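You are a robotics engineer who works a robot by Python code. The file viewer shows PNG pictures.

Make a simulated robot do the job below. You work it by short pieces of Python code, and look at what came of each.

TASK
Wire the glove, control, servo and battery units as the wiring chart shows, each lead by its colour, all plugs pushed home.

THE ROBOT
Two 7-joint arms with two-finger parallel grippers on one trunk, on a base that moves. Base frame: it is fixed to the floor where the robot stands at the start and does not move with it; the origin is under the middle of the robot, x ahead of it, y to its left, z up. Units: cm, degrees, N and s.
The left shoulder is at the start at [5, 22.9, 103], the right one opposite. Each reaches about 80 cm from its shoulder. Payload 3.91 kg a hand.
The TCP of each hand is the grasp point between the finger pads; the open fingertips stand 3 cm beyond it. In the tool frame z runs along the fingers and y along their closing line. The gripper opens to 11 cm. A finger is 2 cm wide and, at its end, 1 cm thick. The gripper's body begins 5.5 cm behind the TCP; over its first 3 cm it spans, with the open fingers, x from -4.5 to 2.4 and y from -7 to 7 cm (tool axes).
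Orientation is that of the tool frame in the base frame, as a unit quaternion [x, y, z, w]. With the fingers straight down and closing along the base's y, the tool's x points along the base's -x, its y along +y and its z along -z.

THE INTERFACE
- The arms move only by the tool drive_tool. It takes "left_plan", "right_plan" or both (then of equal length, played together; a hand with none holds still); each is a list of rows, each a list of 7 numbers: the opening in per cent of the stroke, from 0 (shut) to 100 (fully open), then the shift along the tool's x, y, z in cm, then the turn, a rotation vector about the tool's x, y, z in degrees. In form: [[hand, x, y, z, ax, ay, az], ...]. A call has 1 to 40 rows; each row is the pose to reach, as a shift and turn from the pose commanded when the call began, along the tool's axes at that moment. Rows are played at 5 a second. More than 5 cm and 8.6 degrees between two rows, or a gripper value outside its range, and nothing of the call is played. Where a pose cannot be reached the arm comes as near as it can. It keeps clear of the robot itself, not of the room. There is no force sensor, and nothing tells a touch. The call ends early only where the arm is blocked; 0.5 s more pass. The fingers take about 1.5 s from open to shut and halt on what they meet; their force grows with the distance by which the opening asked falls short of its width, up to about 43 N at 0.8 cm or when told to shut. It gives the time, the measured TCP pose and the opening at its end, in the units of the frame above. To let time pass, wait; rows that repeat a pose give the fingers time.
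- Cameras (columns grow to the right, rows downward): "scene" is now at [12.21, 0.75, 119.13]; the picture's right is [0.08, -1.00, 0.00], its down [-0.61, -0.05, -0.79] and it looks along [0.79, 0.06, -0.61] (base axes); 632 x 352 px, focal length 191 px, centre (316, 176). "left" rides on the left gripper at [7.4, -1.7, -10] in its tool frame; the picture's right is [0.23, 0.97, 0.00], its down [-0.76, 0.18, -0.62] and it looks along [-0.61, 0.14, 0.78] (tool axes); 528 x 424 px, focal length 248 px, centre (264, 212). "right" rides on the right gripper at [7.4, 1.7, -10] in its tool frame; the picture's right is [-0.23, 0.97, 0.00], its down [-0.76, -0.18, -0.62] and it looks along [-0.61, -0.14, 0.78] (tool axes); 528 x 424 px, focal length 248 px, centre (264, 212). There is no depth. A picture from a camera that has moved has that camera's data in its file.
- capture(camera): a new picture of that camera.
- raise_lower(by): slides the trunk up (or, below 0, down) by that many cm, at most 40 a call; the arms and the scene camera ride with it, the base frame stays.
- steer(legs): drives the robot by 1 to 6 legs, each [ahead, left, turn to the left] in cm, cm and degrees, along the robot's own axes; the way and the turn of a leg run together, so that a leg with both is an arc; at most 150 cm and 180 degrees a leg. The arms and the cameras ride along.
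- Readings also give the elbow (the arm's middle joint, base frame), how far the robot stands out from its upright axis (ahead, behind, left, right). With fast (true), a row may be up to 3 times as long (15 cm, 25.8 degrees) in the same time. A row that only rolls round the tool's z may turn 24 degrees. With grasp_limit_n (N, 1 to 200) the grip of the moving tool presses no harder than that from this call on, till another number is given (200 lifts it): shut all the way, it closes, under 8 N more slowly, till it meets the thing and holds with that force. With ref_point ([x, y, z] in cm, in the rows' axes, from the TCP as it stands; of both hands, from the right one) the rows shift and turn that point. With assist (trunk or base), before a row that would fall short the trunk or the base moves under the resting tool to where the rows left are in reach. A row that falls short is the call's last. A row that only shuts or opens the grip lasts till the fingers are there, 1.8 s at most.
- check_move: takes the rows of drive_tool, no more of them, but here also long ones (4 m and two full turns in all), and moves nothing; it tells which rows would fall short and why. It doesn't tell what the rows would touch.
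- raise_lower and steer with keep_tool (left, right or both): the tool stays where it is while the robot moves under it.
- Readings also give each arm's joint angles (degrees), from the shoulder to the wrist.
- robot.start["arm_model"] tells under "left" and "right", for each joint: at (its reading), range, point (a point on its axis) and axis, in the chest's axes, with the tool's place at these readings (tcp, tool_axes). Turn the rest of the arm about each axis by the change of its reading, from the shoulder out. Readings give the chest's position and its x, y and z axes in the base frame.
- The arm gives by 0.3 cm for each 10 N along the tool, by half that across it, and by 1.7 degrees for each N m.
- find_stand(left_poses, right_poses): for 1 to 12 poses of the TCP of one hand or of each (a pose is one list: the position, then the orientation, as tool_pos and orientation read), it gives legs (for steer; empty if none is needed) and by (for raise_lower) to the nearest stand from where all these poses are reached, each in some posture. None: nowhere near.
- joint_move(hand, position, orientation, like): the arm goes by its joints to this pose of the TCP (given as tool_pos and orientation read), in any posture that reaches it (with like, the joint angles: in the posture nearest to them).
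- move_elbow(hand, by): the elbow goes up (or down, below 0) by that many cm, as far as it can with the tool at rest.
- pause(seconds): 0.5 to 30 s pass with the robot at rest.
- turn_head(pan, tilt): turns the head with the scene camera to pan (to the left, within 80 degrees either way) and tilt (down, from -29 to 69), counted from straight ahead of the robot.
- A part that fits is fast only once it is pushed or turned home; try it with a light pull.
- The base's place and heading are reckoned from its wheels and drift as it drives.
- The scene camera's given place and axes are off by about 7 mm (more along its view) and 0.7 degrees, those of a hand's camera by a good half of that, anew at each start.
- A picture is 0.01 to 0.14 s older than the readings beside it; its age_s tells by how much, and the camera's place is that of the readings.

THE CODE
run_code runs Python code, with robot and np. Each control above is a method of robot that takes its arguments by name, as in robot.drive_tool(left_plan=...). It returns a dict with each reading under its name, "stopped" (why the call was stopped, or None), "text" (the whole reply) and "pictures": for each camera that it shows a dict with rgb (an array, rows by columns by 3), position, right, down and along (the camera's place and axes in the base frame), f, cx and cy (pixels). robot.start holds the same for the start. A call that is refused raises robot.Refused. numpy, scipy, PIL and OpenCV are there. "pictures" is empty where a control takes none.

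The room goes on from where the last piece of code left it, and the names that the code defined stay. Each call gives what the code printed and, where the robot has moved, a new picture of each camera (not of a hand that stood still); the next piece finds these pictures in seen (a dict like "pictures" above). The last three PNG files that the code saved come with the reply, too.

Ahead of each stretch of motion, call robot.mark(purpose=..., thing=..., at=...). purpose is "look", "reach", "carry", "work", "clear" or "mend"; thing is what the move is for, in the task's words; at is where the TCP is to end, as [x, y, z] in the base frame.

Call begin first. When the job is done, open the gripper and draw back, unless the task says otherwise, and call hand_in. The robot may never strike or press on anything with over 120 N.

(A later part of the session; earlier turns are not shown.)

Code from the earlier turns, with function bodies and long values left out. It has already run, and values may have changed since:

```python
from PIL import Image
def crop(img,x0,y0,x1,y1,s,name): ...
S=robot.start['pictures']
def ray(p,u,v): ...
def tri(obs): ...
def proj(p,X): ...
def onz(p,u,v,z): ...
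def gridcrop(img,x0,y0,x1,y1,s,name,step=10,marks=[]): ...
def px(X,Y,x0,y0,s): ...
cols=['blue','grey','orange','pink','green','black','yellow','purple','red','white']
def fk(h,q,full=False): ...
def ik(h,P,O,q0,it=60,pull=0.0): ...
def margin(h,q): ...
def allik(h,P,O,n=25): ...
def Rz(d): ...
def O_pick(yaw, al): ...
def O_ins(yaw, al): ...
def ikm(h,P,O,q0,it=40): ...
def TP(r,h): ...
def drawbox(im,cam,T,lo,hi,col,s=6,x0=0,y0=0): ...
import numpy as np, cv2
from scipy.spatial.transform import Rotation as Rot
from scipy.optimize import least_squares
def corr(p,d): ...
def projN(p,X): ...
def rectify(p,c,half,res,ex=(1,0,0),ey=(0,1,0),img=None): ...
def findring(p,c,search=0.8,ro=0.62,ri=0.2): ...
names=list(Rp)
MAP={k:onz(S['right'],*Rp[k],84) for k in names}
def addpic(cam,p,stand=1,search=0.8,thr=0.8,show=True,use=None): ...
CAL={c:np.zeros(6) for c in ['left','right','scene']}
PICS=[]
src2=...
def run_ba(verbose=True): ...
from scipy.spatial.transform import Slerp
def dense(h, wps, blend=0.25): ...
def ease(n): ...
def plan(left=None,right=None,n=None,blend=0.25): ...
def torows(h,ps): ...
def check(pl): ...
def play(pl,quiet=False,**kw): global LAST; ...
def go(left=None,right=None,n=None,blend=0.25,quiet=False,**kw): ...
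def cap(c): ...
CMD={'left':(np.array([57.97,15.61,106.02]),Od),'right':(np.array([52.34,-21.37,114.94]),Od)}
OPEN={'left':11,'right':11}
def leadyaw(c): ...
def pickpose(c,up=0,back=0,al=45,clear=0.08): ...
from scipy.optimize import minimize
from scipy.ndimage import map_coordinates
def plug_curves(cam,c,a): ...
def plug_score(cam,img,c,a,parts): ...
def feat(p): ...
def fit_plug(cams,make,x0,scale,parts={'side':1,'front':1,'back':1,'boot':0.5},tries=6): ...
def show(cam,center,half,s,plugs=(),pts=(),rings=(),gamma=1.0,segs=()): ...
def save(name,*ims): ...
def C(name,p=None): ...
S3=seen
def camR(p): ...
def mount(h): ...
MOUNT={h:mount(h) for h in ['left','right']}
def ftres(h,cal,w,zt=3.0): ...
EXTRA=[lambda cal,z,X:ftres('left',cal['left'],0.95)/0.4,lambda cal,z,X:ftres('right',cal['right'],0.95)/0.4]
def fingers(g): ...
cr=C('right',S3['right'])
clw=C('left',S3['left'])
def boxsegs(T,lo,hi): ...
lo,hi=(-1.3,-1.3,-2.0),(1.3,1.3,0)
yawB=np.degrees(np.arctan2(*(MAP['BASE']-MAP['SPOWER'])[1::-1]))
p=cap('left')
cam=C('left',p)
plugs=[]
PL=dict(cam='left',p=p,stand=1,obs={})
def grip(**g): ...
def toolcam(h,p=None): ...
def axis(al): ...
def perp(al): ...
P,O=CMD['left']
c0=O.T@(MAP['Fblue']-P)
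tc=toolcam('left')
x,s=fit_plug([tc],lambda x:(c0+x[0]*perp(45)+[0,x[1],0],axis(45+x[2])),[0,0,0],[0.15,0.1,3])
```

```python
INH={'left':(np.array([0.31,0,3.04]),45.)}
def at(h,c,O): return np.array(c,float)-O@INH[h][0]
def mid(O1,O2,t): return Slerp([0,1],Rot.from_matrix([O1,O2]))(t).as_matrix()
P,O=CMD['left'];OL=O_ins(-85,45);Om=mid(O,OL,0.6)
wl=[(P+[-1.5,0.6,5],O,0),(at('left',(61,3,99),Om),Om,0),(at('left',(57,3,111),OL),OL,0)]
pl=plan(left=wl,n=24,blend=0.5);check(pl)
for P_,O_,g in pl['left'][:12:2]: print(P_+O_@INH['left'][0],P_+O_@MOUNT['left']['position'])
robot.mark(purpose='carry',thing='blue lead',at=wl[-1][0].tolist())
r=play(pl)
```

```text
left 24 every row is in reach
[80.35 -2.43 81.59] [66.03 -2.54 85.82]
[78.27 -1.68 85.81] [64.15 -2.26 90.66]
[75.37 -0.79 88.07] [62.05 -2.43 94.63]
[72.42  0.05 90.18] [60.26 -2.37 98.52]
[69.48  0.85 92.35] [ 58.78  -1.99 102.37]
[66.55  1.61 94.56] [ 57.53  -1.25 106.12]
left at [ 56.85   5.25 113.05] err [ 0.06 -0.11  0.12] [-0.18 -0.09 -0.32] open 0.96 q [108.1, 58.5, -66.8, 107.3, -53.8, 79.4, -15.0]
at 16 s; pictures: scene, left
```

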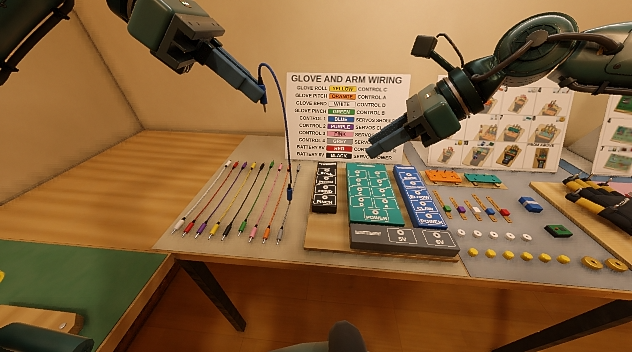

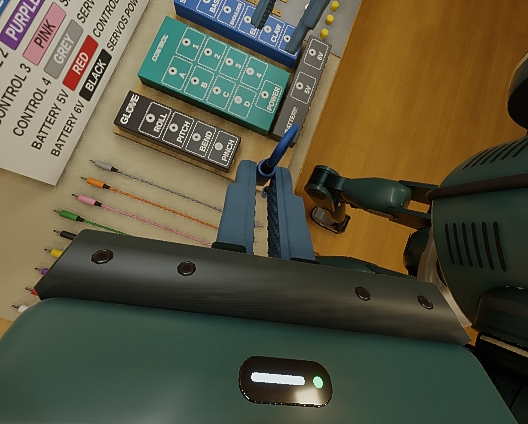

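```python
S4=dict(seen);S4['right']=cap('right');S4['scene']=cap('scene')
addpic('left',S4['left'])
# scene calibration: init by hand-picked rings
im,g=rectify(S4['scene'],(63,-20,84),16,0.04);Image.fromarray(im[::-1,::-1]).save('a.png')
save('b.png',show(S4['scene'],(280,135),(40,80),6),show(S4['right'],(200,100),(110,80),4))
```

```text
left {'6V': (0.91, [0.25, -0.15]), '5V': (0.92, [0.25, -0.12]), 'SPOWER': (0.84, [0.31, -0.18]), 'CLAW': (0.97, [0.3, -0.2]), 'ELBOW': (0.88, [0.34, -0.22]), 'SHOULDER': (0.94, [0.33, -0.24]), 'CPOWER': (0.93, [0.28, -0.13]), '4': (0.93, [0.28, -0.14]), '3': (0.95, [0.3, -0.16]), '2': (0.92, [0.31, -0.16]), '1': (0.93, [0.32, -0.17]), 'D': (0.91, [0.28, -0.12]), 'C': (0.95, [0.29, -0.15]), 'B': (0.93, [0.29, -0.15]), 'A': (0.93, [0.31, -0.16]), 'PINCH': (0.85, [0.25, -0.13]), 'BEND': (0.94, [0.26, -0.14]), 'PITCH': (0.94, [0.24, -0.17]), 'ROLL': (0.94, [0.28, -0.14])}
at 21 s; pictures: a.png, b.png
```

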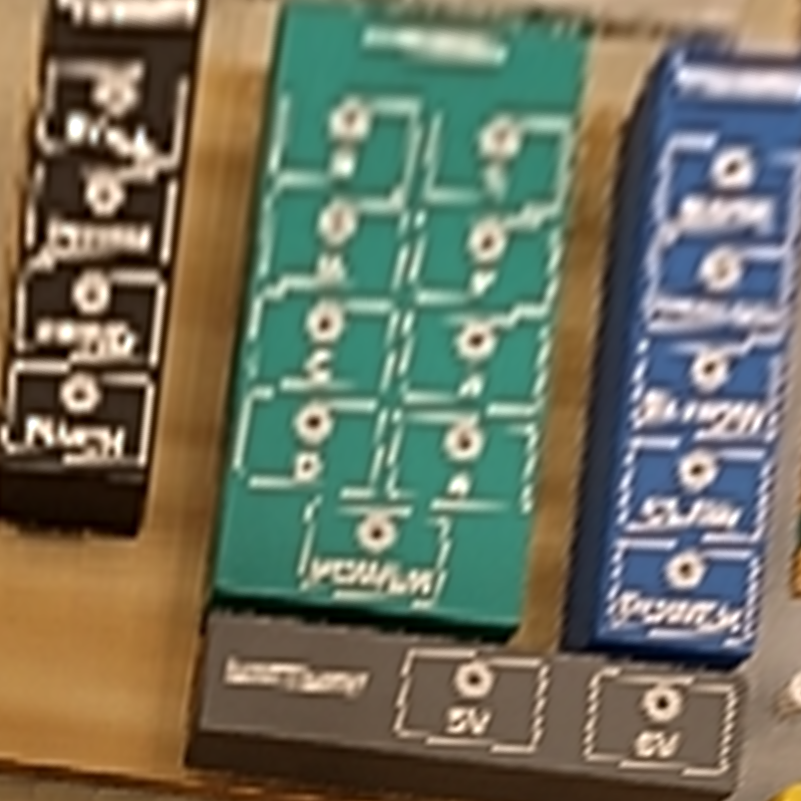

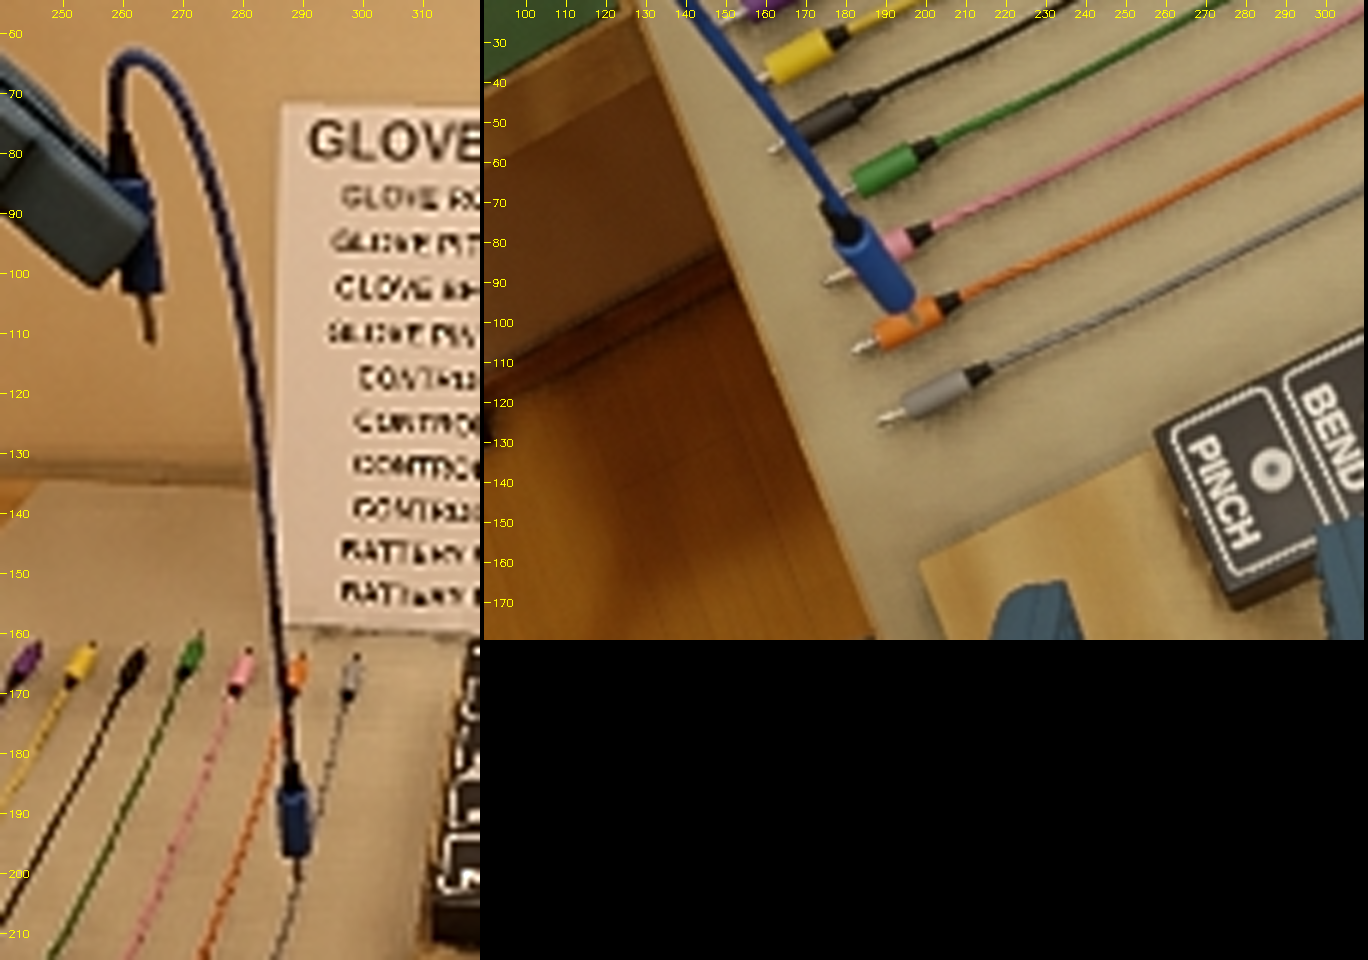

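```python
sp={'6V':(661,704),'5V':(474,680),'SPOWER':(685,569),'CLAW':(698,470),'ELBOW':(710,369),'SHOULDER':(720,267),'BASE':(732,168),'CPOWER':(377,532),'4':(463,441),'3':(476,341),'2':(487,242),'1':(499,140),'D':(314,423),'C':(325,323),'B':(337,222),'A':(349,121),'PINCH':(80,393),'BEND':(92,293),'PITCH':(103,192)}
PS=dict(cam='scene',p=S4['scene'],stand=1,obs={k:(projN(S4['scene'],[63+(400-Y)*.04,-20+(400-X)*.04,84]),0.9) for k,(X,Y) in sp.items()})
PICS.append(PS);run_ba(False)
cam=C('scene',S4['scene'])
for c in cols[1:]:
    for e,sg in(('N',-1),('F',1)):
        if c in('grey',) : continue
        a=sg*Rz(leadyaw(c))[:,0];c0=MAP[e+c]
        x,s=fit_plug([cam],lambda x:(c0+x[0]*cam['right']+x[1]*cam['down'],a),[0,0],[0.4,0.4],tries=3)
        if s>0.55: PS['obs'][e+c]=(projN(cam,c0+x[0]*cam['right']+x[1]*cam['down']),0.5)
P,O=CMD['left'];Fc=P+O@INH['left'][0]
x,s=fit_plug([cam],lambda x:(Fc+x[0]*cam['right']+x[1]*cam['down'],[0,0,-1]),[0,0],[0.6,0.6],parts={'side':0.5,'front':1,'back':0.5,'boot':1,'pin':1});print(x,s)
uvF=projN(cam,Fc+x[0]*cam['right']+x[1]*cam['down']);print(uvF)
sc4=S4['scene'];Fc4=Fc.copy();uvF4=uvF.copy()
EXTRA.append(lambda cal,z,X:(projN(corr(sc4,cal['scene']),Fc4)-uvF4)/0.8)
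run_ba()
ims=[]
for i in range(5):
    p=cap('right');ims.append(show(p,(187,88),22,6))
save('a.png',*ims)
cam=C('scene',S4['scene']);save('b.png',show(cam,(262,92),25,14,[(Fc,[0,0,-1])]))
```

```text
[0.03 0.04] 0.6858400106430054
[261.96  93.43]
left [ 0.18 -0.04 -0.57 -0.11 -0.09 -0.01] +- [0.02 0.03 0.03 0.08 0.07 0.06]
right [-0.41 -0.01  0.37 -0.55  0.53 -0.03] +- [0.03 0.03 0.03 0.08 0.08 0.07]
scene [ 0.26  0.2   0.77  0.06 -0.21 -0.33] +- [0.16 0.19 0.1  0.23 0.19 0.12]
z [83.93 80.4 ] [0.04 0.05] odo [ 0.01 -0.05  0.02] xy sd [0.05 0.06]
left 9 rms 0.17 [ 0.01 -0.01 -0.01  0.01  0.    0.  ]
right 18 rms 0.06 [ 0.09  0.04 -0.04 -0.04  0.1   0.03]
left 26 rms 0.28 [-0.02 -0.01 -0.04  0.07 -0.02 -0.05]
right 11 rms 0.08 [ 0.07 -0.08  0.01  0.07  0.04 -0.01]
left 9 rms 0.09 [-0.09 -0.08 -0.04 -0.02 -0.08  0.03]
left 5 rms 0.06 [-0.03 -0.01 -0.01  0.   -0.01 -0.  ]
left 19 rms 0.07 [ 0.05  0.05 -0.01 -0.05  0.06  0.02]
scene 34 rms 0.22 [ 0.  0.  0.  0.  0. -0.]
at 22 s; pictures: a.png, b.png
```

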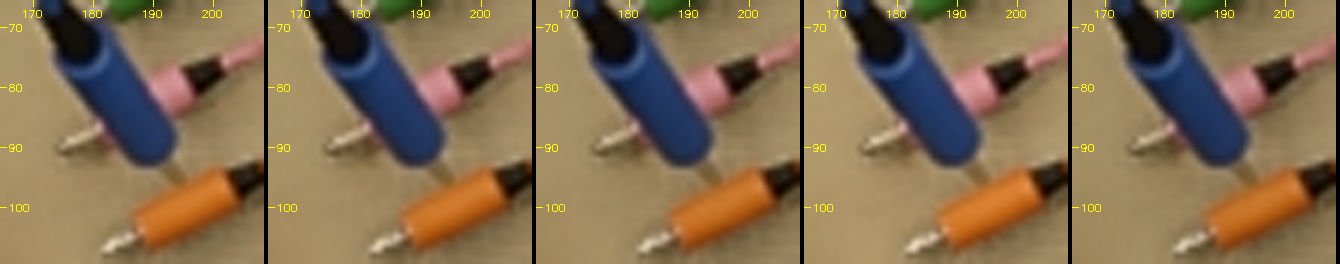

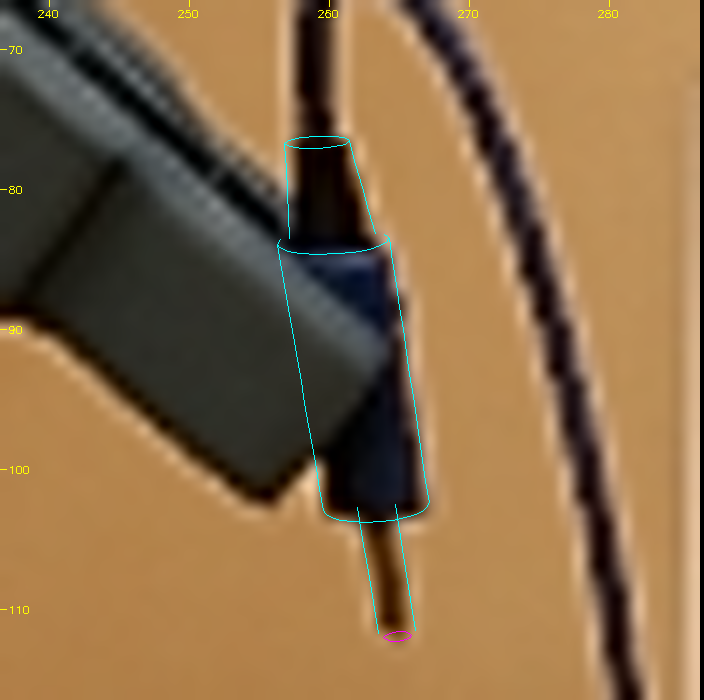

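```python
def tilt(x): return np.array([np.tan(np.radians(x[0])),np.tan(np.radians(x[1])),-1.])
def locateN(c0,rng_=0.4,names_=('scene','right'),showit=True):
    cs=[C(n) for n in names_];c0=np.array(c0,float)
    x,s=fit_plug(cs,lambda x:(c0+x[:3],tilt(x[3:])),[0,0,0,0,0],[rng_]*3+[2,2],parts={'side':1,'front':1,'back':0.7,'boot':0.7,'pin':0.3},tries=10)
    c=c0+x[:3];print('N',c,'tilt',x[3:],'score',round(s,2))
    if showit: save('a.png',*[show(k,projN(k,c),18 if n=='scene' else 40,16 if n=='scene' else 7,[(c,tilt(x[3:]))],gamma=0.7) for n,k in zip(names_,cs)])
    return c,x[3:]
g,_=tri([(C('scene'),288.7,191.5),(C('right'),184,83)]);print(g,_)
Nc,Nt=locateN(g,0.6);print(Nc-Fc)
```

```text
[55.92  0.43 92.44] [0.24, 0.24]
N [55.99 -0.04 92.98] tilt [-1.3   0.08] score 0.78
[ -1.01  -3.04 -18.02]
at 22 s; pictures: a.png
```

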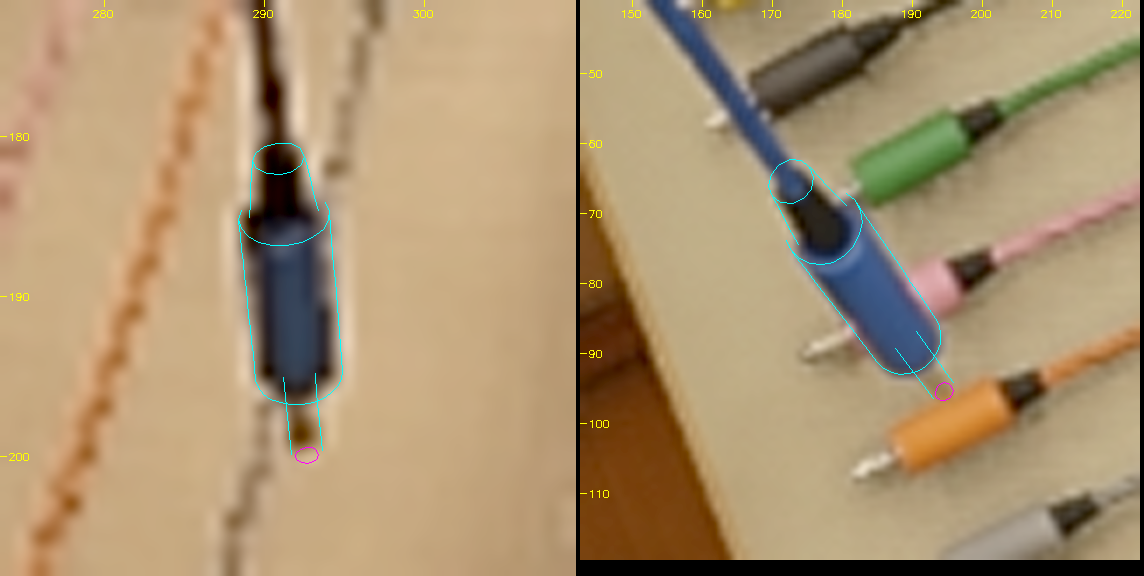

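```python
GR=np.array([-0.31,0,2.79]);INH['right']=(GR.copy(),45.)
OR=O_ins(80,45);d=Rz(80)[:,0]
wr=[(at('right',Nc-4*d+[0,0,1.5],OR),OR,3.0),(at('right',Nc,OR),OR,3.0)]
pl=plan(right=wr,n=10,blend=0.5);check(pl)
robot.mark(purpose='reach',thing='blue lead, second plug',at=wr[-1][0].tolist())
r=play(pl)
Nc2,Nt2=locateN(Nc,0.3)
P,O=CMD['right'];print(O.T@(Nc2-P))
```

```text
right 10 every row is in reach
right at [55.58 -1.74 95.1 ] err [-0.11  0.02 -0.07] [-0.27  0.15 -0.05] open 3.05 q [118.5, 22.2, -111.7, 107.0, -48.2, 31.2, -25.8]
N [55.88  0.08 93.01] tilt [-1.24 -0.8 ] score 0.45
[-0.22 -0.13  2.84]
at 25 s; pictures: scene, right, a.png
```

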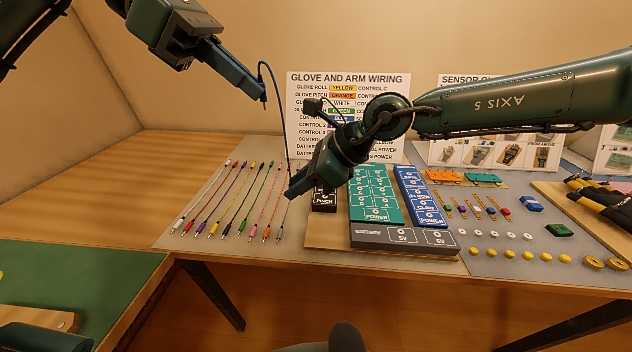

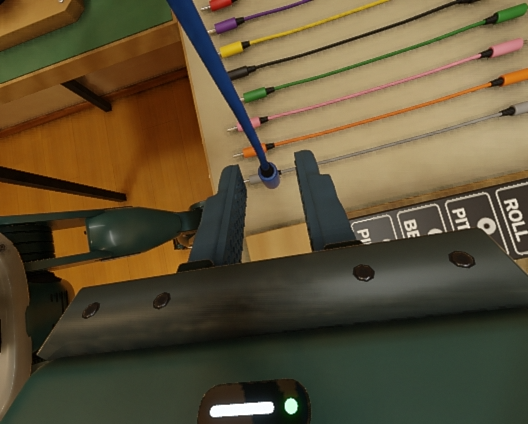

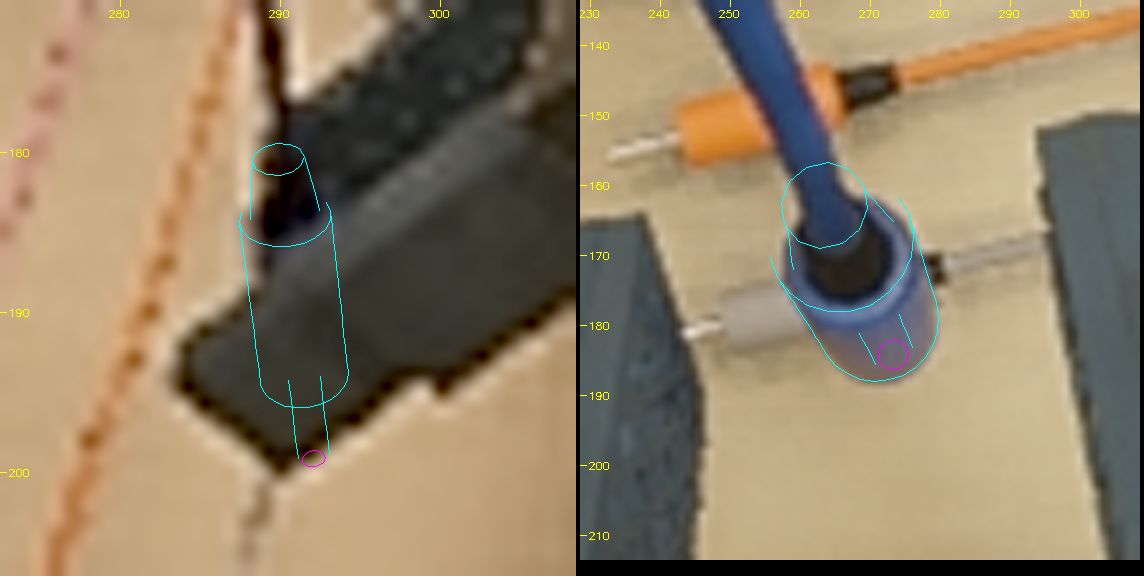

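```python
def avgcap(h,n=4):
    ps=[cap(h) for i in range(n)];p=dict(ps[-1]);p['rgb']=np.mean([q['rgb'] for q in ps],0).round().astype(np.uint8);return p
pN=avgcap('right');tc=toolcam('right',pN)
def circ(cam,c,a,s,r):
    a=np.array(a,float);a/=np.linalg.norm(a);u=np.cross(a,[0.3,1,0.1]);u/=np.linalg.norm(u);w=np.cross(a,u);ph=np.linspace(0,2*np.pi,48)
    return np.array(c)+s*a+r*(np.outer(np.cos(ph),u)+np.outer(np.sin(ph),w))
c0=np.array([-0.3,-0.1,2.8]);a=axis(45)
save('a.png',show(tc,(268,174),20,20),show(tc,(268,174),20,20,segs=[circ(tc,c0,a,-1.3,.55),circ(tc,c0,a,1.3,.55),circ(tc,c0,a,-1.3,.37),circ(tc,c0,a,-2.2,.26)]))
```

```text
at 25 s; pictures: a.png
```

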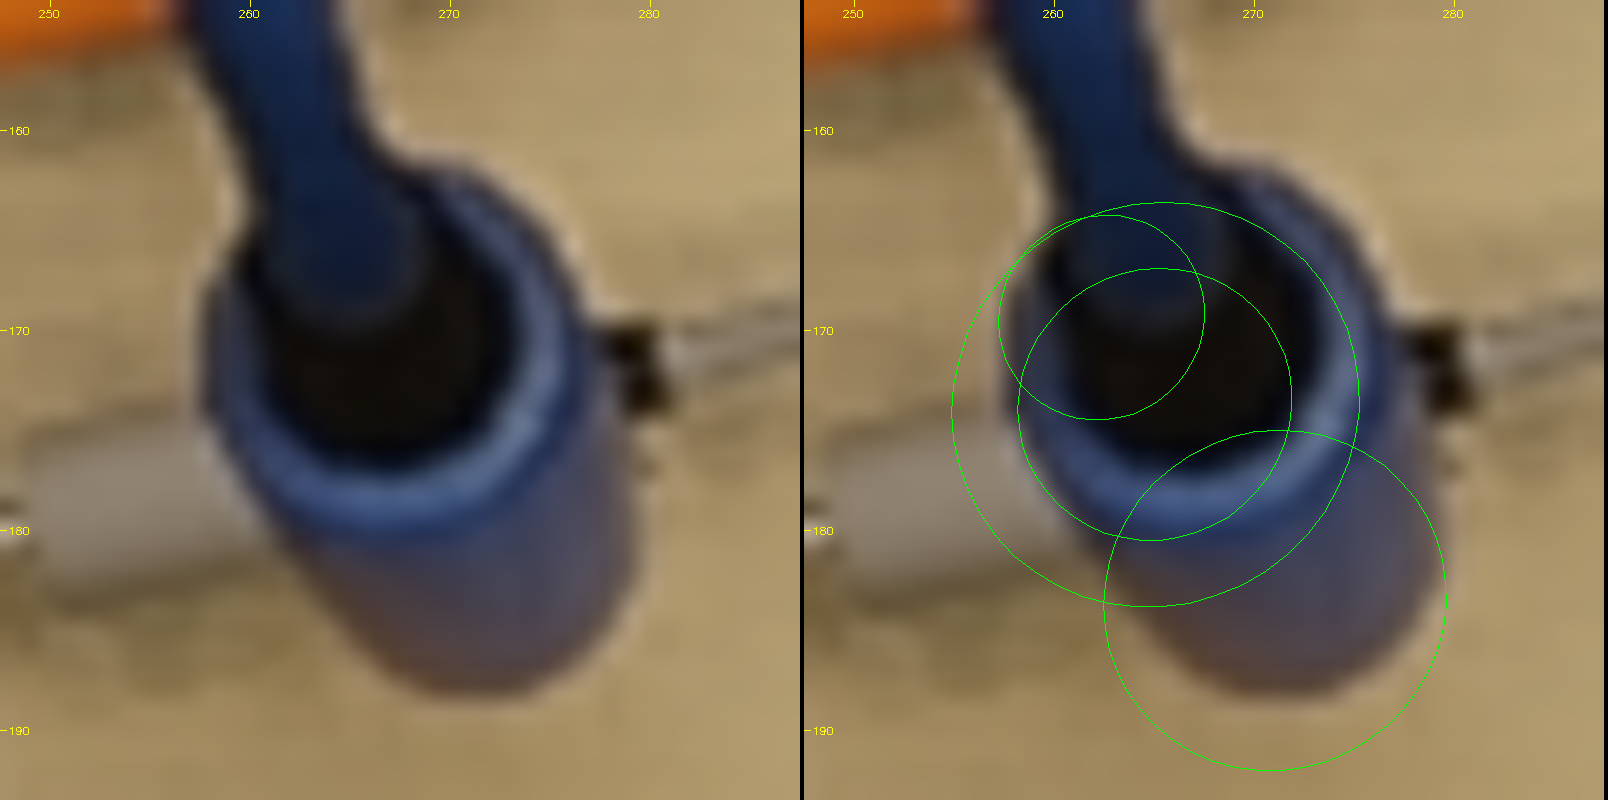

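```python
DIM=dict(r=0.55,L=1.3,b0=0.37,b1=0.26,bl=0.9)
def plug_curves(cam,c,a):
    r0,L=DIM['r'],DIM['L']
    a=np.array(a,float)/np.linalg.norm(a);c=np.array(c,float);v=cam['position']-c;sa=v@a;w=v-sa*a;D=np.linalg.norm(w);w=w/D;u=np.cross(a,w)
    out=[]
    def pt(s,r,ph): return c+np.outer(s,a)+(r*np.cos(ph))[:,None]*w+(r*np.sin(ph))[:,None]*u
    ph0=np.arccos(min(0.99,r0/D));pi=np.pi
    for sg in (1,-1): out.append(('side',pt(np.linspace(-L+.1,L-.1,13),r0,np.full(13,sg*ph0))))
    out.append(('front',pt(np.full(13,L),r0,np.linspace(-ph0,ph0,13) if sa<L else np.linspace(ph0,2*pi-ph0,13))))
    out.append(('back',pt(np.full(13,-L),r0-0.02,np.linspace(-ph0,ph0,13))))
    if sa<-L:
        for sg in (1,-1): out.append(('back2',pt(np.full(7,-L),r0-0.02,sg*np.linspace(ph0,ph0+0.8,7))))
    out.append(('bootbase',pt(np.full(13,-L),DIM['b0'],np.linspace(-1.9,1.9,13))))
    for sg in (1,-1):
        out.append(('boot',pt(np.linspace(-L-DIM['bl'],-L-.05,5),np.linspace(DIM['b1'],DIM['b0'],5),np.full(5,sg*ph0))))
        out.append(('pin',pt(np.linspace(L,L+1.3,5),0.19,np.full(5,sg*ph0))))
    out.append(('tip',pt(np.full(13,L+1.4),0.15,np.linspace(0,2*pi,13))))
    out.append(('bootend',pt(np.full(13,-L-DIM['bl']),DIM['b1'],np.linspace(0,2*pi,13))))
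    return [(k,projN(cam,X)) for k,X in out]
cam=C('left',S3['left']);img=feat(cam)
for c in ['blue','orange','green','black']:
    a=Rz(leadyaw(c))[:,0];c0=MAP['F'+c]
    def f(x):
        DIM['r'],DIM['L'],DIM['b0']=x[2:5]
        return -plug_score(cam,img,c0+x[0]*cam['right']+x[1]*cam['down'],a,{'side':1,'front':1,'back2':1,'bootbase':0.5})
    x,s=fit_plug([cam],lambda x:(c0+x[0]*cam['right']+x[1]*cam['down'],a),[0,0],[0.3,0.3],parts={'side':1,'front':1,'back2':1},tries=3)
    x0=np.r_[x,0.53,1.3,0.38];s=minimize(f,x0,method='Nelder-Mead',options=dict(initial_simplex=np.vstack([x0,x0+0.03*np.eye(5)])));print(c,s.x.round(3).tolist(),s.fun)
    DIM.update(r=0.55,L=1.3,b0=0.37)
img=feat(tc)
def f(x):
    DIM['r'],DIM['b0']=x[4:6]
    return -plug_score(tc,img,GR+x[0]*perp(45)+[0,x[1],0],axis(45+x[2])+[0,np.radians(x[3]),0],{'side':1,'front':1,'back2':1,'bootbase':1})
x0=np.array([0.2,0,0,0,0.52,0.37]);s=minimize(f,x0,method='Nelder-Mead',options=dict(initial_simplex=np.vstack([x0,x0+np.diag([.05,.05,1,1,.02,.02])])));x=s.x;print(x.round(3).tolist(),s.fun)
save('a.png',show(tc,(268,174),20,20,[(GR+x[0]*perp(45)+[0,x[1],0],axis(45+x[2])+[0,np.radians(x[3]),0])]))
```

```text
blue [0.087, 0.111, 0.528, 1.303, 0.521] -0.7432423233985901
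orange [0.062, 0.096, 0.534, 1.239, 0.362] -0.7015019059181213
green [0.064, 0.077, 0.525, 1.291, 0.496] -0.7085694670677185
black [0.069, 0.077, 0.525, 1.275, 0.51] -0.7097863554954529
[0.192, -0.006, -1.61, -1.561, 0.527, 0.345] -0.6943200826644897
at 25 s; pictures: a.png
```

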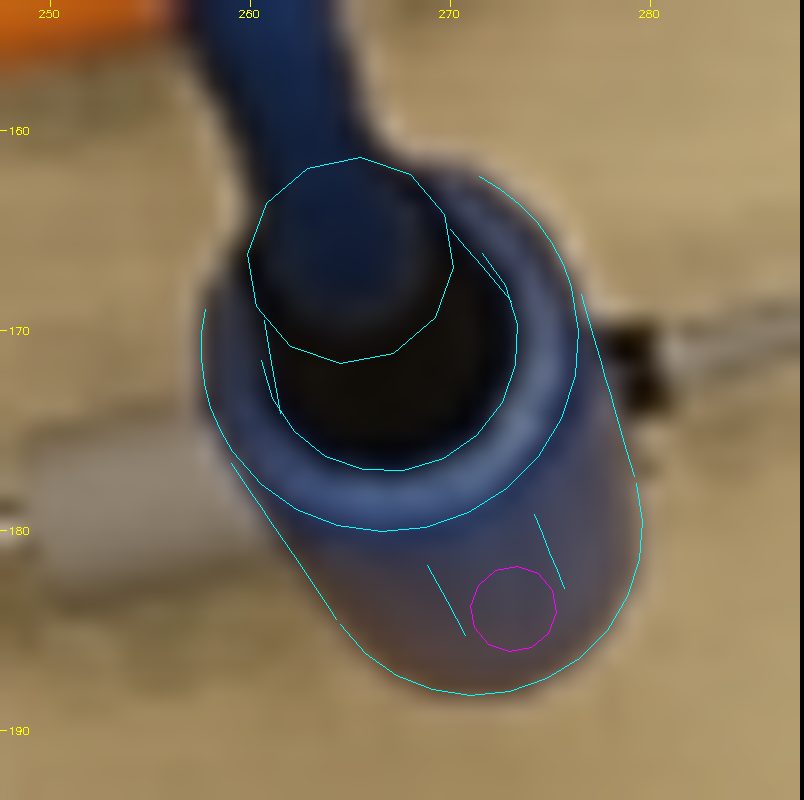

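```python
DIM.update(r=0.527,L=1.29,b0=0.35,b1=0.22)
PARTS={'side':1,'front':1,'back':0.4,'back2':1,'bootbase':1}
pre=x.copy()
r=grip(right=0)
def inhand(h,c0,al0,rng_=0.15,p=None,parts=PARTS):
    tc=toolcam(h,p or avgcap(h,3));mk=lambda x:(c0+x[0]*perp(al0)+[0,x[1],0],axis(al0+x[2]))
    x,s=fit_plug([tc],mk,[0,0,0],[rng_,0.05,2],parts=parts,tries=8);print(h,'perp,y,tilt',x,'score',round(s,2))
    c,a=mk(x);return c,al0+x[2],show(tc,projN(tc,c),20,18,[(c,a)],gamma=0.7),show(tc,projN(tc,c),20,18,gamma=0.7)
cR,aR,i1,i2=inhand('right',GR+0.19*perp(45),44)
cL,aL,i3,i4=inhand('left',INH['left'][0],45)
save('a.png',i1,i2);save('b.png',i3,i4)
```

```text
right open 0.91 None
right perp,y,tilt [-0.   -0.03 -0.9 ] score 0.33
left perp,y,tilt [  0.3    0.05 -13.35] score 0.47
at 26 s; pictures: scene, right, a.png, b.png
```

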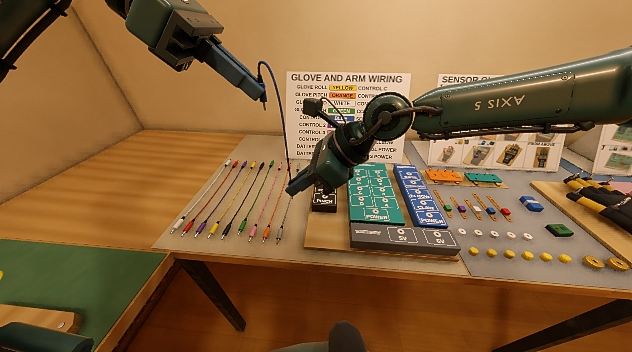

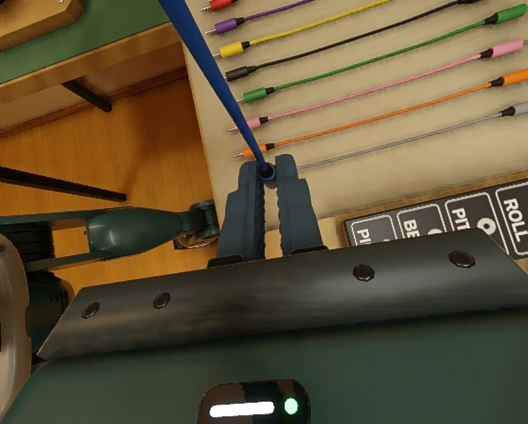

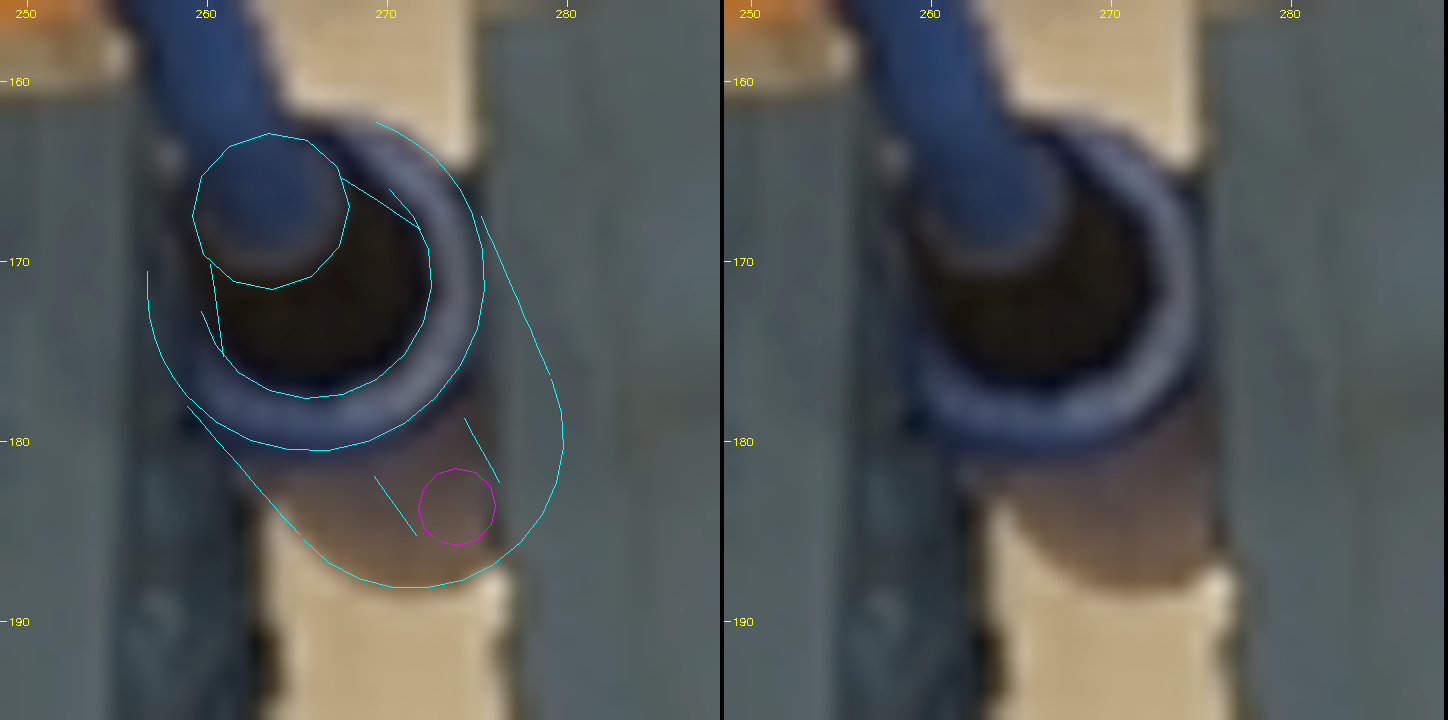

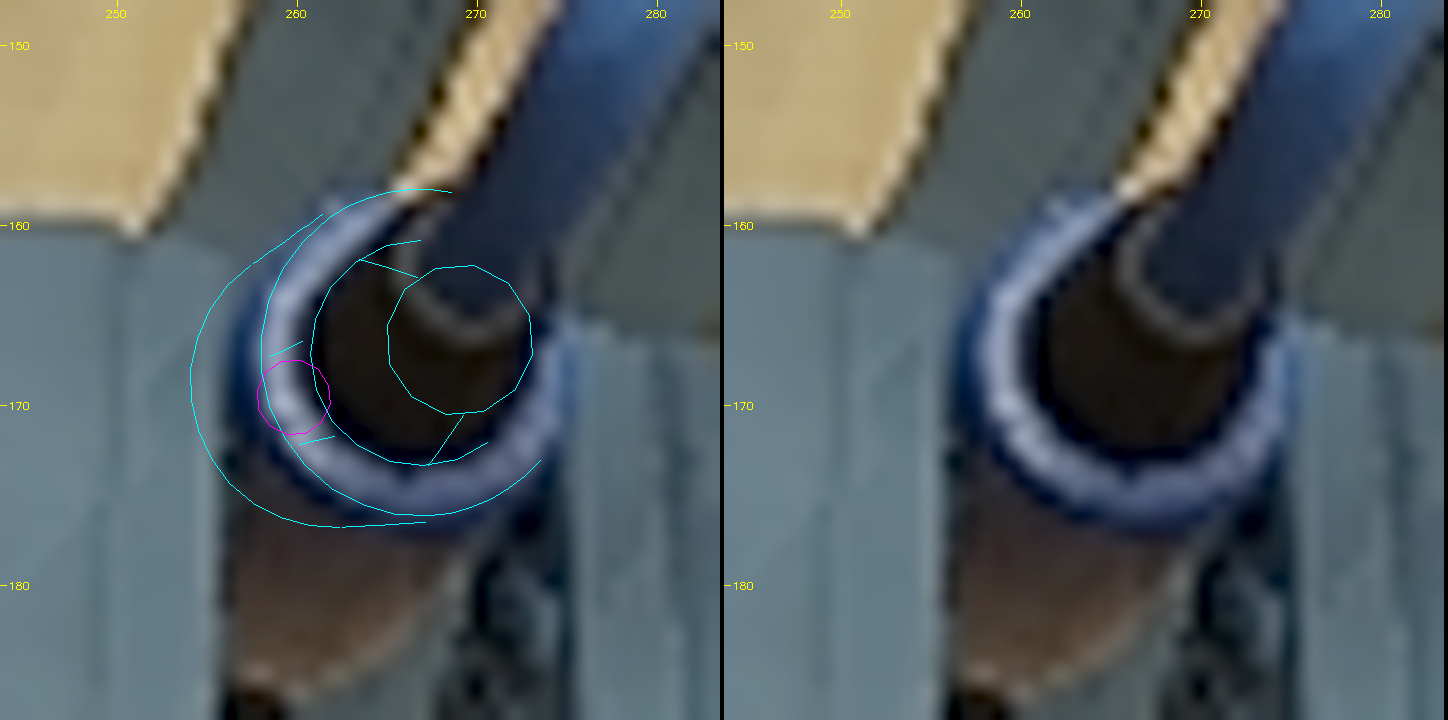

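```python
def plug_pts3(cam,c,a):
    global projN
    keep=projN;projN=lambda p,X:X
    try: return plug_curves(cam,c,a)
    finally: projN=keep
def hidden(cam,X,g):
    t=np.linspace(0.004,0.35,60);Y=X[:,None,:]+t[None,:,None]*(cam['position']-X)[:,None,:]
    return ((np.abs(Y[...,1])>g/2-0.02)&(np.abs(Y[...,1])<g/2+1.1)&(np.abs(Y[...,0])<1.0)&(Y[...,2]<3.03)).any(1)
def inhand(h,c0,al0,sig=(0.15,0.04,1.5),p=None,parts=PARTS,g=0.93,free_y_tilt=False):
    tc=toolcam(h,p or avgcap(h,3));img=feat(tc)
    mk=lambda x:(c0+x[0]*perp(al0)+[0,x[1],0],axis(al0+x[2])+[0,np.radians(x[3]),0])
    vis=[~hidden(tc,X,g) for k,X in plug_pts3(tc,c0,axis(al0))];sg=np.array(list(sig)+[1.5 if free_y_tilt else 0.3])
    def f(y):
        tot=n=0;A=[];B=[];W=[]
        for (k,uv),v in zip(plug_curves(tc,*mk(y*sg)),vis):
            if k not in parts or not v.any(): continue
            t=np.gradient(uv,axis=0);t/=np.linalg.norm(t,axis=1,keepdims=True)+1e-9;nn=np.c_[t[:,1],-t[:,0]]*0.8
            A.append((uv+nn)[v]);B.append((uv-nn)[v]);W.append(np.full(v.sum(),parts[k]*(2 if k=='front' else 1)))
        A,B,W=np.vstack(A),np.vstack(B),np.concatenate(W)
        s=lambda U:np.stack([map_coordinates(img[...,i],[U[:,1],U[:,0]],order=3,prefilter=False) for i in range(3)],1)
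        return -(W*np.tanh(np.linalg.norm(s(A)-s(B),axis=1)/45)).sum()/W.sum()+0.006*(y@y)
    rg=np.random.default_rng(1);cand=sorted([np.zeros(4)]+[rg.normal(0,1,4) for _ in range(150)],key=f)[:3]
    b=min((minimize(f,y,method='Nelder-Mead',options=dict(xatol=0.01,fatol=1e-4,initial_simplex=np.vstack([y,y+0.3*np.eye(4)]))) for y in cand),key=lambda s:s.fun)
    x=b.x*sg;c,a=mk(x);print(h,'perp,y,tilt,ytilt',x,'score',round(-b.fun,2),'c',c,'al',round(al0+x[2],1))
    return c,al0+x[2],show(tc,projN(tc,c),18,16,[(c,a)],gamma=0.7)
cR,aR,i1=inhand('right',GR+0.19*perp(45),44);cL,aL,i3=inhand('left',INH['left'][0],45)
save('a.png',i3,i1)
INH['right']=(cR,aR);INH['left']=(cL,aL)
TIP=2.69
def above(h,sock,yaw,hgt):
    O=O_ins(yaw,INH[h][1]);return at(h,MAP[sock]+[0,0,TIP+hgt],O),O
YAW={'left':-88,'right':80};SOCK={'left':'1','right':'SHOULDER'}
W={h:[(above(h,SOCK[h],YAW[h],5)[0]+[-2,3,0],above(h,SOCK[h],YAW[h],5)[1],0),above(h,SOCK[h],YAW[h],1.2)+(0,)] for h in SOCK}
pl=plan(left=W['left'],right=W['right'],n=18,blend=0.6);check(pl)
```

```text
right perp,y,tilt,ytilt [-0.02 -0.   -0.7   0.23] score 0.64 c [-0.19 -0.    2.91] al 43.3
left perp,y,tilt,ytilt [-0.04  0.02  0.43 -0.1 ] score 0.56 c [0.28 0.02 3.01] al 45.4
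left 18 every row is in reach
right 18 every row is in reach
at 26 s; pictures: scene, a.png
```

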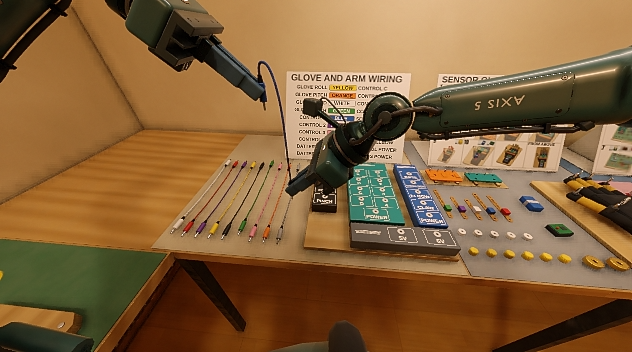

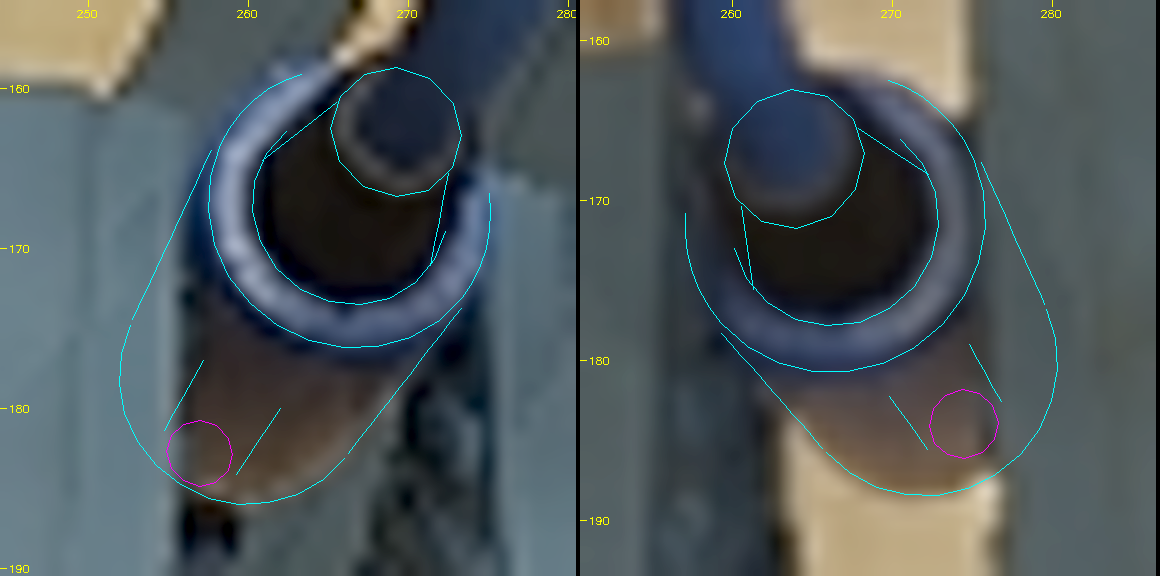

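```python
robot.mark(purpose='carry',thing='blue lead',at=W['left'][-1][0].tolist())
r=play(pl)
def camfix(h,p,thr=0.86,add=True):
    pc=corr(p,CAL[h]);obs={}
    for k in names:
        if k in USED: continue
        uv,s=findring(pc,MAP[k],0.5)
        if s>thr: obs[k]=(uv,s)
    if not obs: print('no rings');return pc,obs
    X=np.array([MAP[k] for k in obs]);U=np.array([v[0] for v in obs.values()])
    s=least_squares(lambda d:np.r_[(projN(corr(p,CAL[h]+d),X)-U).ravel()/0.4,d/[.08,.08,.08,.12,.12,.12]],np.zeros(6),loss='soft_l1',f_scale=2)
    e=projN(corr(p,CAL[h]+s.x),X)-U
    print(h,'rings',{k:(round(v[1],2),round(float(np.linalg.norm(q)),1)) for (k,v),q in zip(obs.items(),e)},'d',s.x)
    if add: PICS.append(dict(cam=h,p=p,stand=1,obs={k:v for (k,v),q in zip(obs.items(),e) if np.linalg.norm(q)<0.8}))
    return corr(p,CAL[h]+s.x),obs
USED=set()
def toolfrom(h,cam):
    m=corr(MOUNT[h],CAL[h]);O=camR(cam)@camR(m).T;return cam['position']-O@m['position'],O
def aim(h,refit=True,add=True):
    p=avgcap(h,3);cam,obs=camfix(h,p,add=add);P,O=toolfrom(h,cam)
    if refit:
        c,al,im=inhand(h,INH[h][0],INH[h][1],sig=(0.08,0.03,1.0),p=p);INH[h]=(c,al)
    c,al=INH[h];a=O@axis(al);cw=P+O@c;tip=cw+TIP*a;e=tip-MAP[SOCK[h]]
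    print(h,'tip - socket',e,'axis',np.degrees(a[:2]),'tool vs cmd',P-CMD[h][0])
    return e,show(cam,projN(cam,cw)+[0,-5],(75,55),5,[(cw,a)],rings=[MAP[k] for k in names if k not in USED],gamma=0.8)
eL,i1=aim('left');eR,i2=aim('right');save('a.png',i1,i2)
```

```text
left at [ 73.23 -21.41  89.77] err [-0.1   0.03  0.04] [0.14 0.01 0.11] open 0.96 q [85.8, 8.4, -80.5, 55.8, -72.4, 57.0, -38.0]
right at [ 67.91 -34.45  90.  ] err [-0.16 -0.1  -0.07] [ 0.2  -0.23 -0.04] open 0.95 q [99.3, 43.2, -105.6, 63.5, -37.0, 73.1, -79.6]
left rings {'6V': (0.91, 0.2), '5V': (0.91, 0.1), 'SPOWER': (0.94, 0.1), 'CLAW': (0.93, 0.0), 'ELBOW': (0.94, 0.2), 'SHOULDER': (0.93, 0.2), 'BASE': (0.92, 0.2), '4': (0.95, 0.1), '3': (0.94, 0.1)} d [-0.14  0.02 -0.04 -0.02  0.02 -0.09]
left perp,y,tilt,ytilt [ 0.03 -0.   -0.39 -0.06] score 0.75 c [0.3  0.02 3.03] al 45.0
left tip - socket [0.03 0.07 1.25] axis [-0.06 -0.23] tool vs cmd [0.03 0.1  0.06]
right rings {'6V': (0.93, 0.2), '5V': (0.91, 0.3), 'SPOWER': (0.87, 0.2), 'CLAW': (0.94, 0.2), 'BASE': (0.93, 0.6), 'CPOWER': (0.89, 0.3), '4': (0.93, 0.1), '3': (0.94, 0.1), '2': (0.94, 0.2), '1': (0.93, 0.4), 'D': (0.94, 0.1), 'C': (0.94, 0.0)} d [ 0.13 -0.15 -0.18  0.11 -0.04 -0.06]
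right perp,y,tilt,ytilt [ 0.02  0.01 -1.14  0.1 ] score 0.59 c [-0.18  0.01  2.92] al 42.2
right tip - socket [0.03 0.04 1.27] axis [0.35 1.47] tool vs cmd [-0.01 -0.06  0.06]
at 30 s; pictures: scene, right, left, a.png
```

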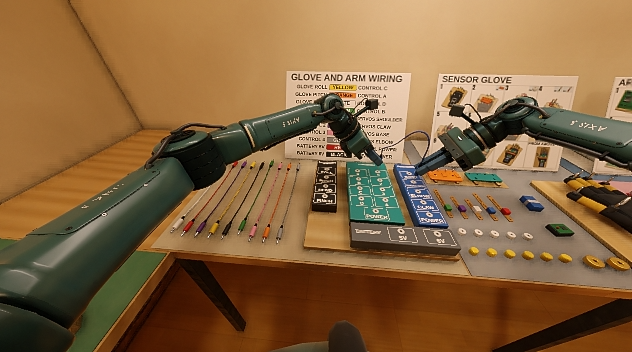

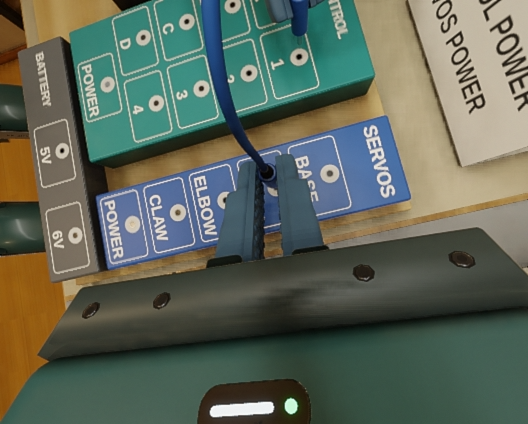

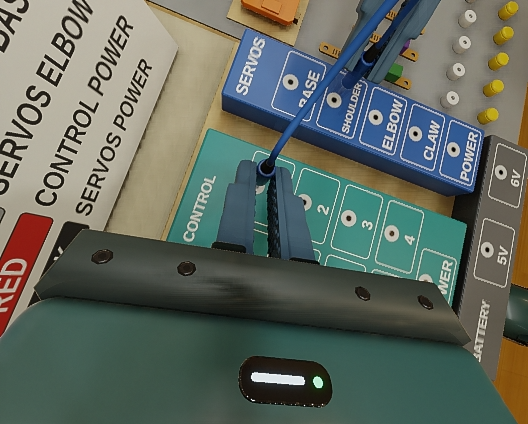

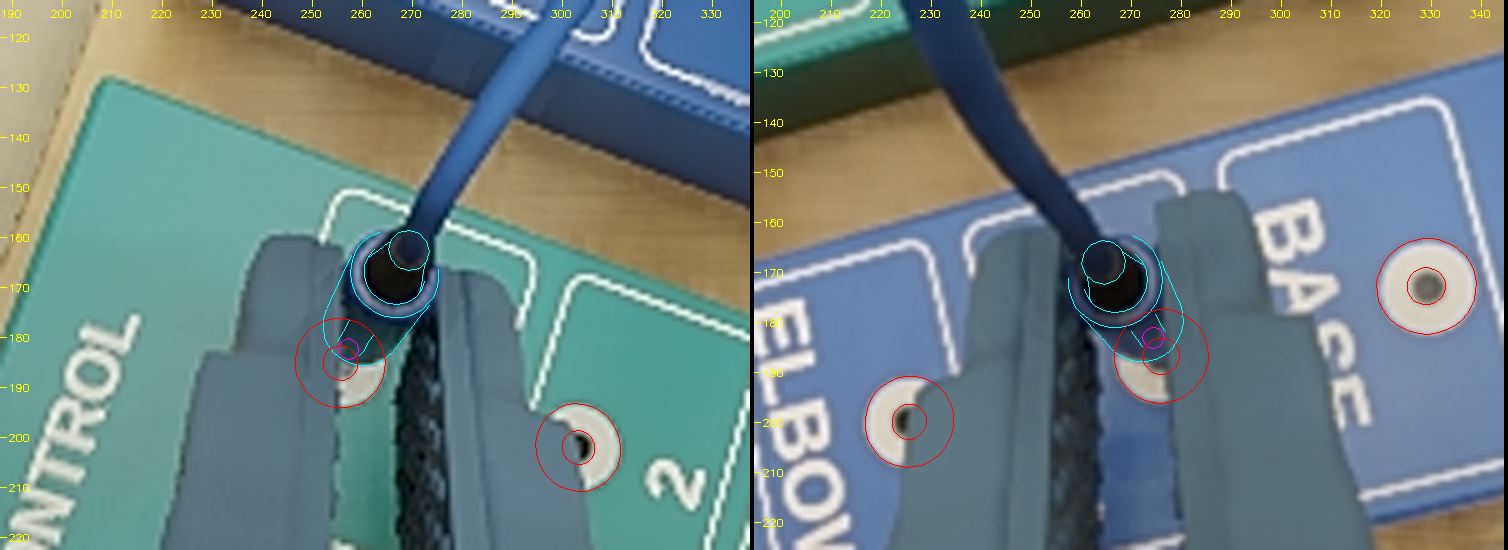

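```python
exec(src2.replace('[.05,.05,.05,.06,.06,.06]','[.08,.08,.08,.08,.08,.08]'));run_ba()
def aimboth(hs=('left','right'),refit=True,add=False):
    st={};ims=[]
    for h in hs:
        p=avgcap(h,3);cam,obs=camfix(h,p,add=add);P,O=toolfrom(h,cam)
        if refit:
            c,al,im=inhand(h,INH[h][0],INH[h][1],sig=(0.08,0.03,1.0),p=p);INH[h]=(c,al)
        c,al=INH[h];a=O@axis(al);cw=P+O@c;e=cw+TIP*a-MAP[SOCK[h]]
        print('>>',h,'tip - socket',e,'axis',np.degrees(a[:2]),'tool vs cmd',P-CMD[h][0]);st[h]=(cam,cw,a,e)
    free=[MAP[k] for k in names if k not in USED]
    save('a.png',*[show(st[h][0],projN(st[h][0],st[h][1])+[0,3],(34,28),10,[st[h][1:3]],rings=free,gamma=0.8) for h in hs])
    if len(hs)==2: save('b.png',*[show(st[o][0],projN(st[o][0],st[h][1]+2*st[h][2]),(34,38),10,[st[h][1:3]],rings=free,gamma=0.8) for h,o in (hs,hs[::-1])])
    return st
st=aimboth(refit=False)
```

```text
left [ 0.17 -0.04 -0.56 -0.11 -0.09  0.05] +- [0.02 0.03 0.03 0.09 0.07 0.06]
right [-0.36  0.01  0.36 -0.46  0.33 -0.01] +- [0.03 0.02 0.03 0.08 0.08 0.07]
scene [ 0.21  0.23  0.72  0.03 -0.14 -0.26] +- [0.17 0.19 0.12 0.24 0.2  0.13]
z [83.89 80.37] [0.05 0.06] odo [ 0.05 -0.11  0.03] xy sd [0.05 0.05]
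left 26 rms 0.26 [-0.03 -0.02 -0.06  0.11 -0.03 -0.04]
right 11 rms 0.06 [ 0.09 -0.03  0.05  0.03  0.03  0.03]
left 9 rms 0.09 [-0.13 -0.15 -0.08 -0.04 -0.1   0.05]
left 5 rms 0.06 [-0.07 -0.07 -0.04  0.02 -0.01 -0.01]
left 19 rms 0.06 [ 0.08  0.07  0.   -0.06  0.08  0.04]
scene 34 rms 0.23 [ 0.01  0.01  0.01 -0.    0.   -0.  ]
left 9 rms 0.03 [-0.06  0.02 -0.03 -0.    0.01 -0.03]
right 12 rms 0.03 [ 0.07 -0.1  -0.11  0.05  0.01 -0.02]
left rings {'6V': (0.91, 0.1), '5V': (0.91, 0.0), 'SPOWER': (0.94, 0.0), 'CLAW': (0.93, 0.0), 'ELBOW': (0.94, 0.1), 'SHOULDER': (0.94, 0.1), 'BASE': (0.93, 0.0), '4': (0.94, 0.1), '3': (0.94, 0.1)} d [-0.06  0.01 -0.03 -0.01  0.   -0.03]
>> left tip - socket [0.06 0.06 1.29] axis [-0.04 -0.25] tool vs cmd [-0.05  0.07  0.06]
right rings {'6V': (0.94, 0.1), '5V': (0.92, 0.1), 'SPOWER': (0.88, 0.0), 'CLAW': (0.95, 0.0), 'BASE': (0.93, 0.1), 'CPOWER': (0.9, 0.1), '4': (0.94, 0.0), '3': (0.94, 0.0), '2': (0.94, 0.0), '1': (0.94, 0.1), 'D': (0.94, 0.0), 'C': (0.95, 0.0)} d [ 0.06 -0.09 -0.1   0.07  0.02 -0.02]
>> right tip - socket [0.05 0.04 1.24] axis [0.39 1.41] tool vs cmd [-0.1  -0.09 -0.01]
at 30 s; pictures: a.png, b.png
```

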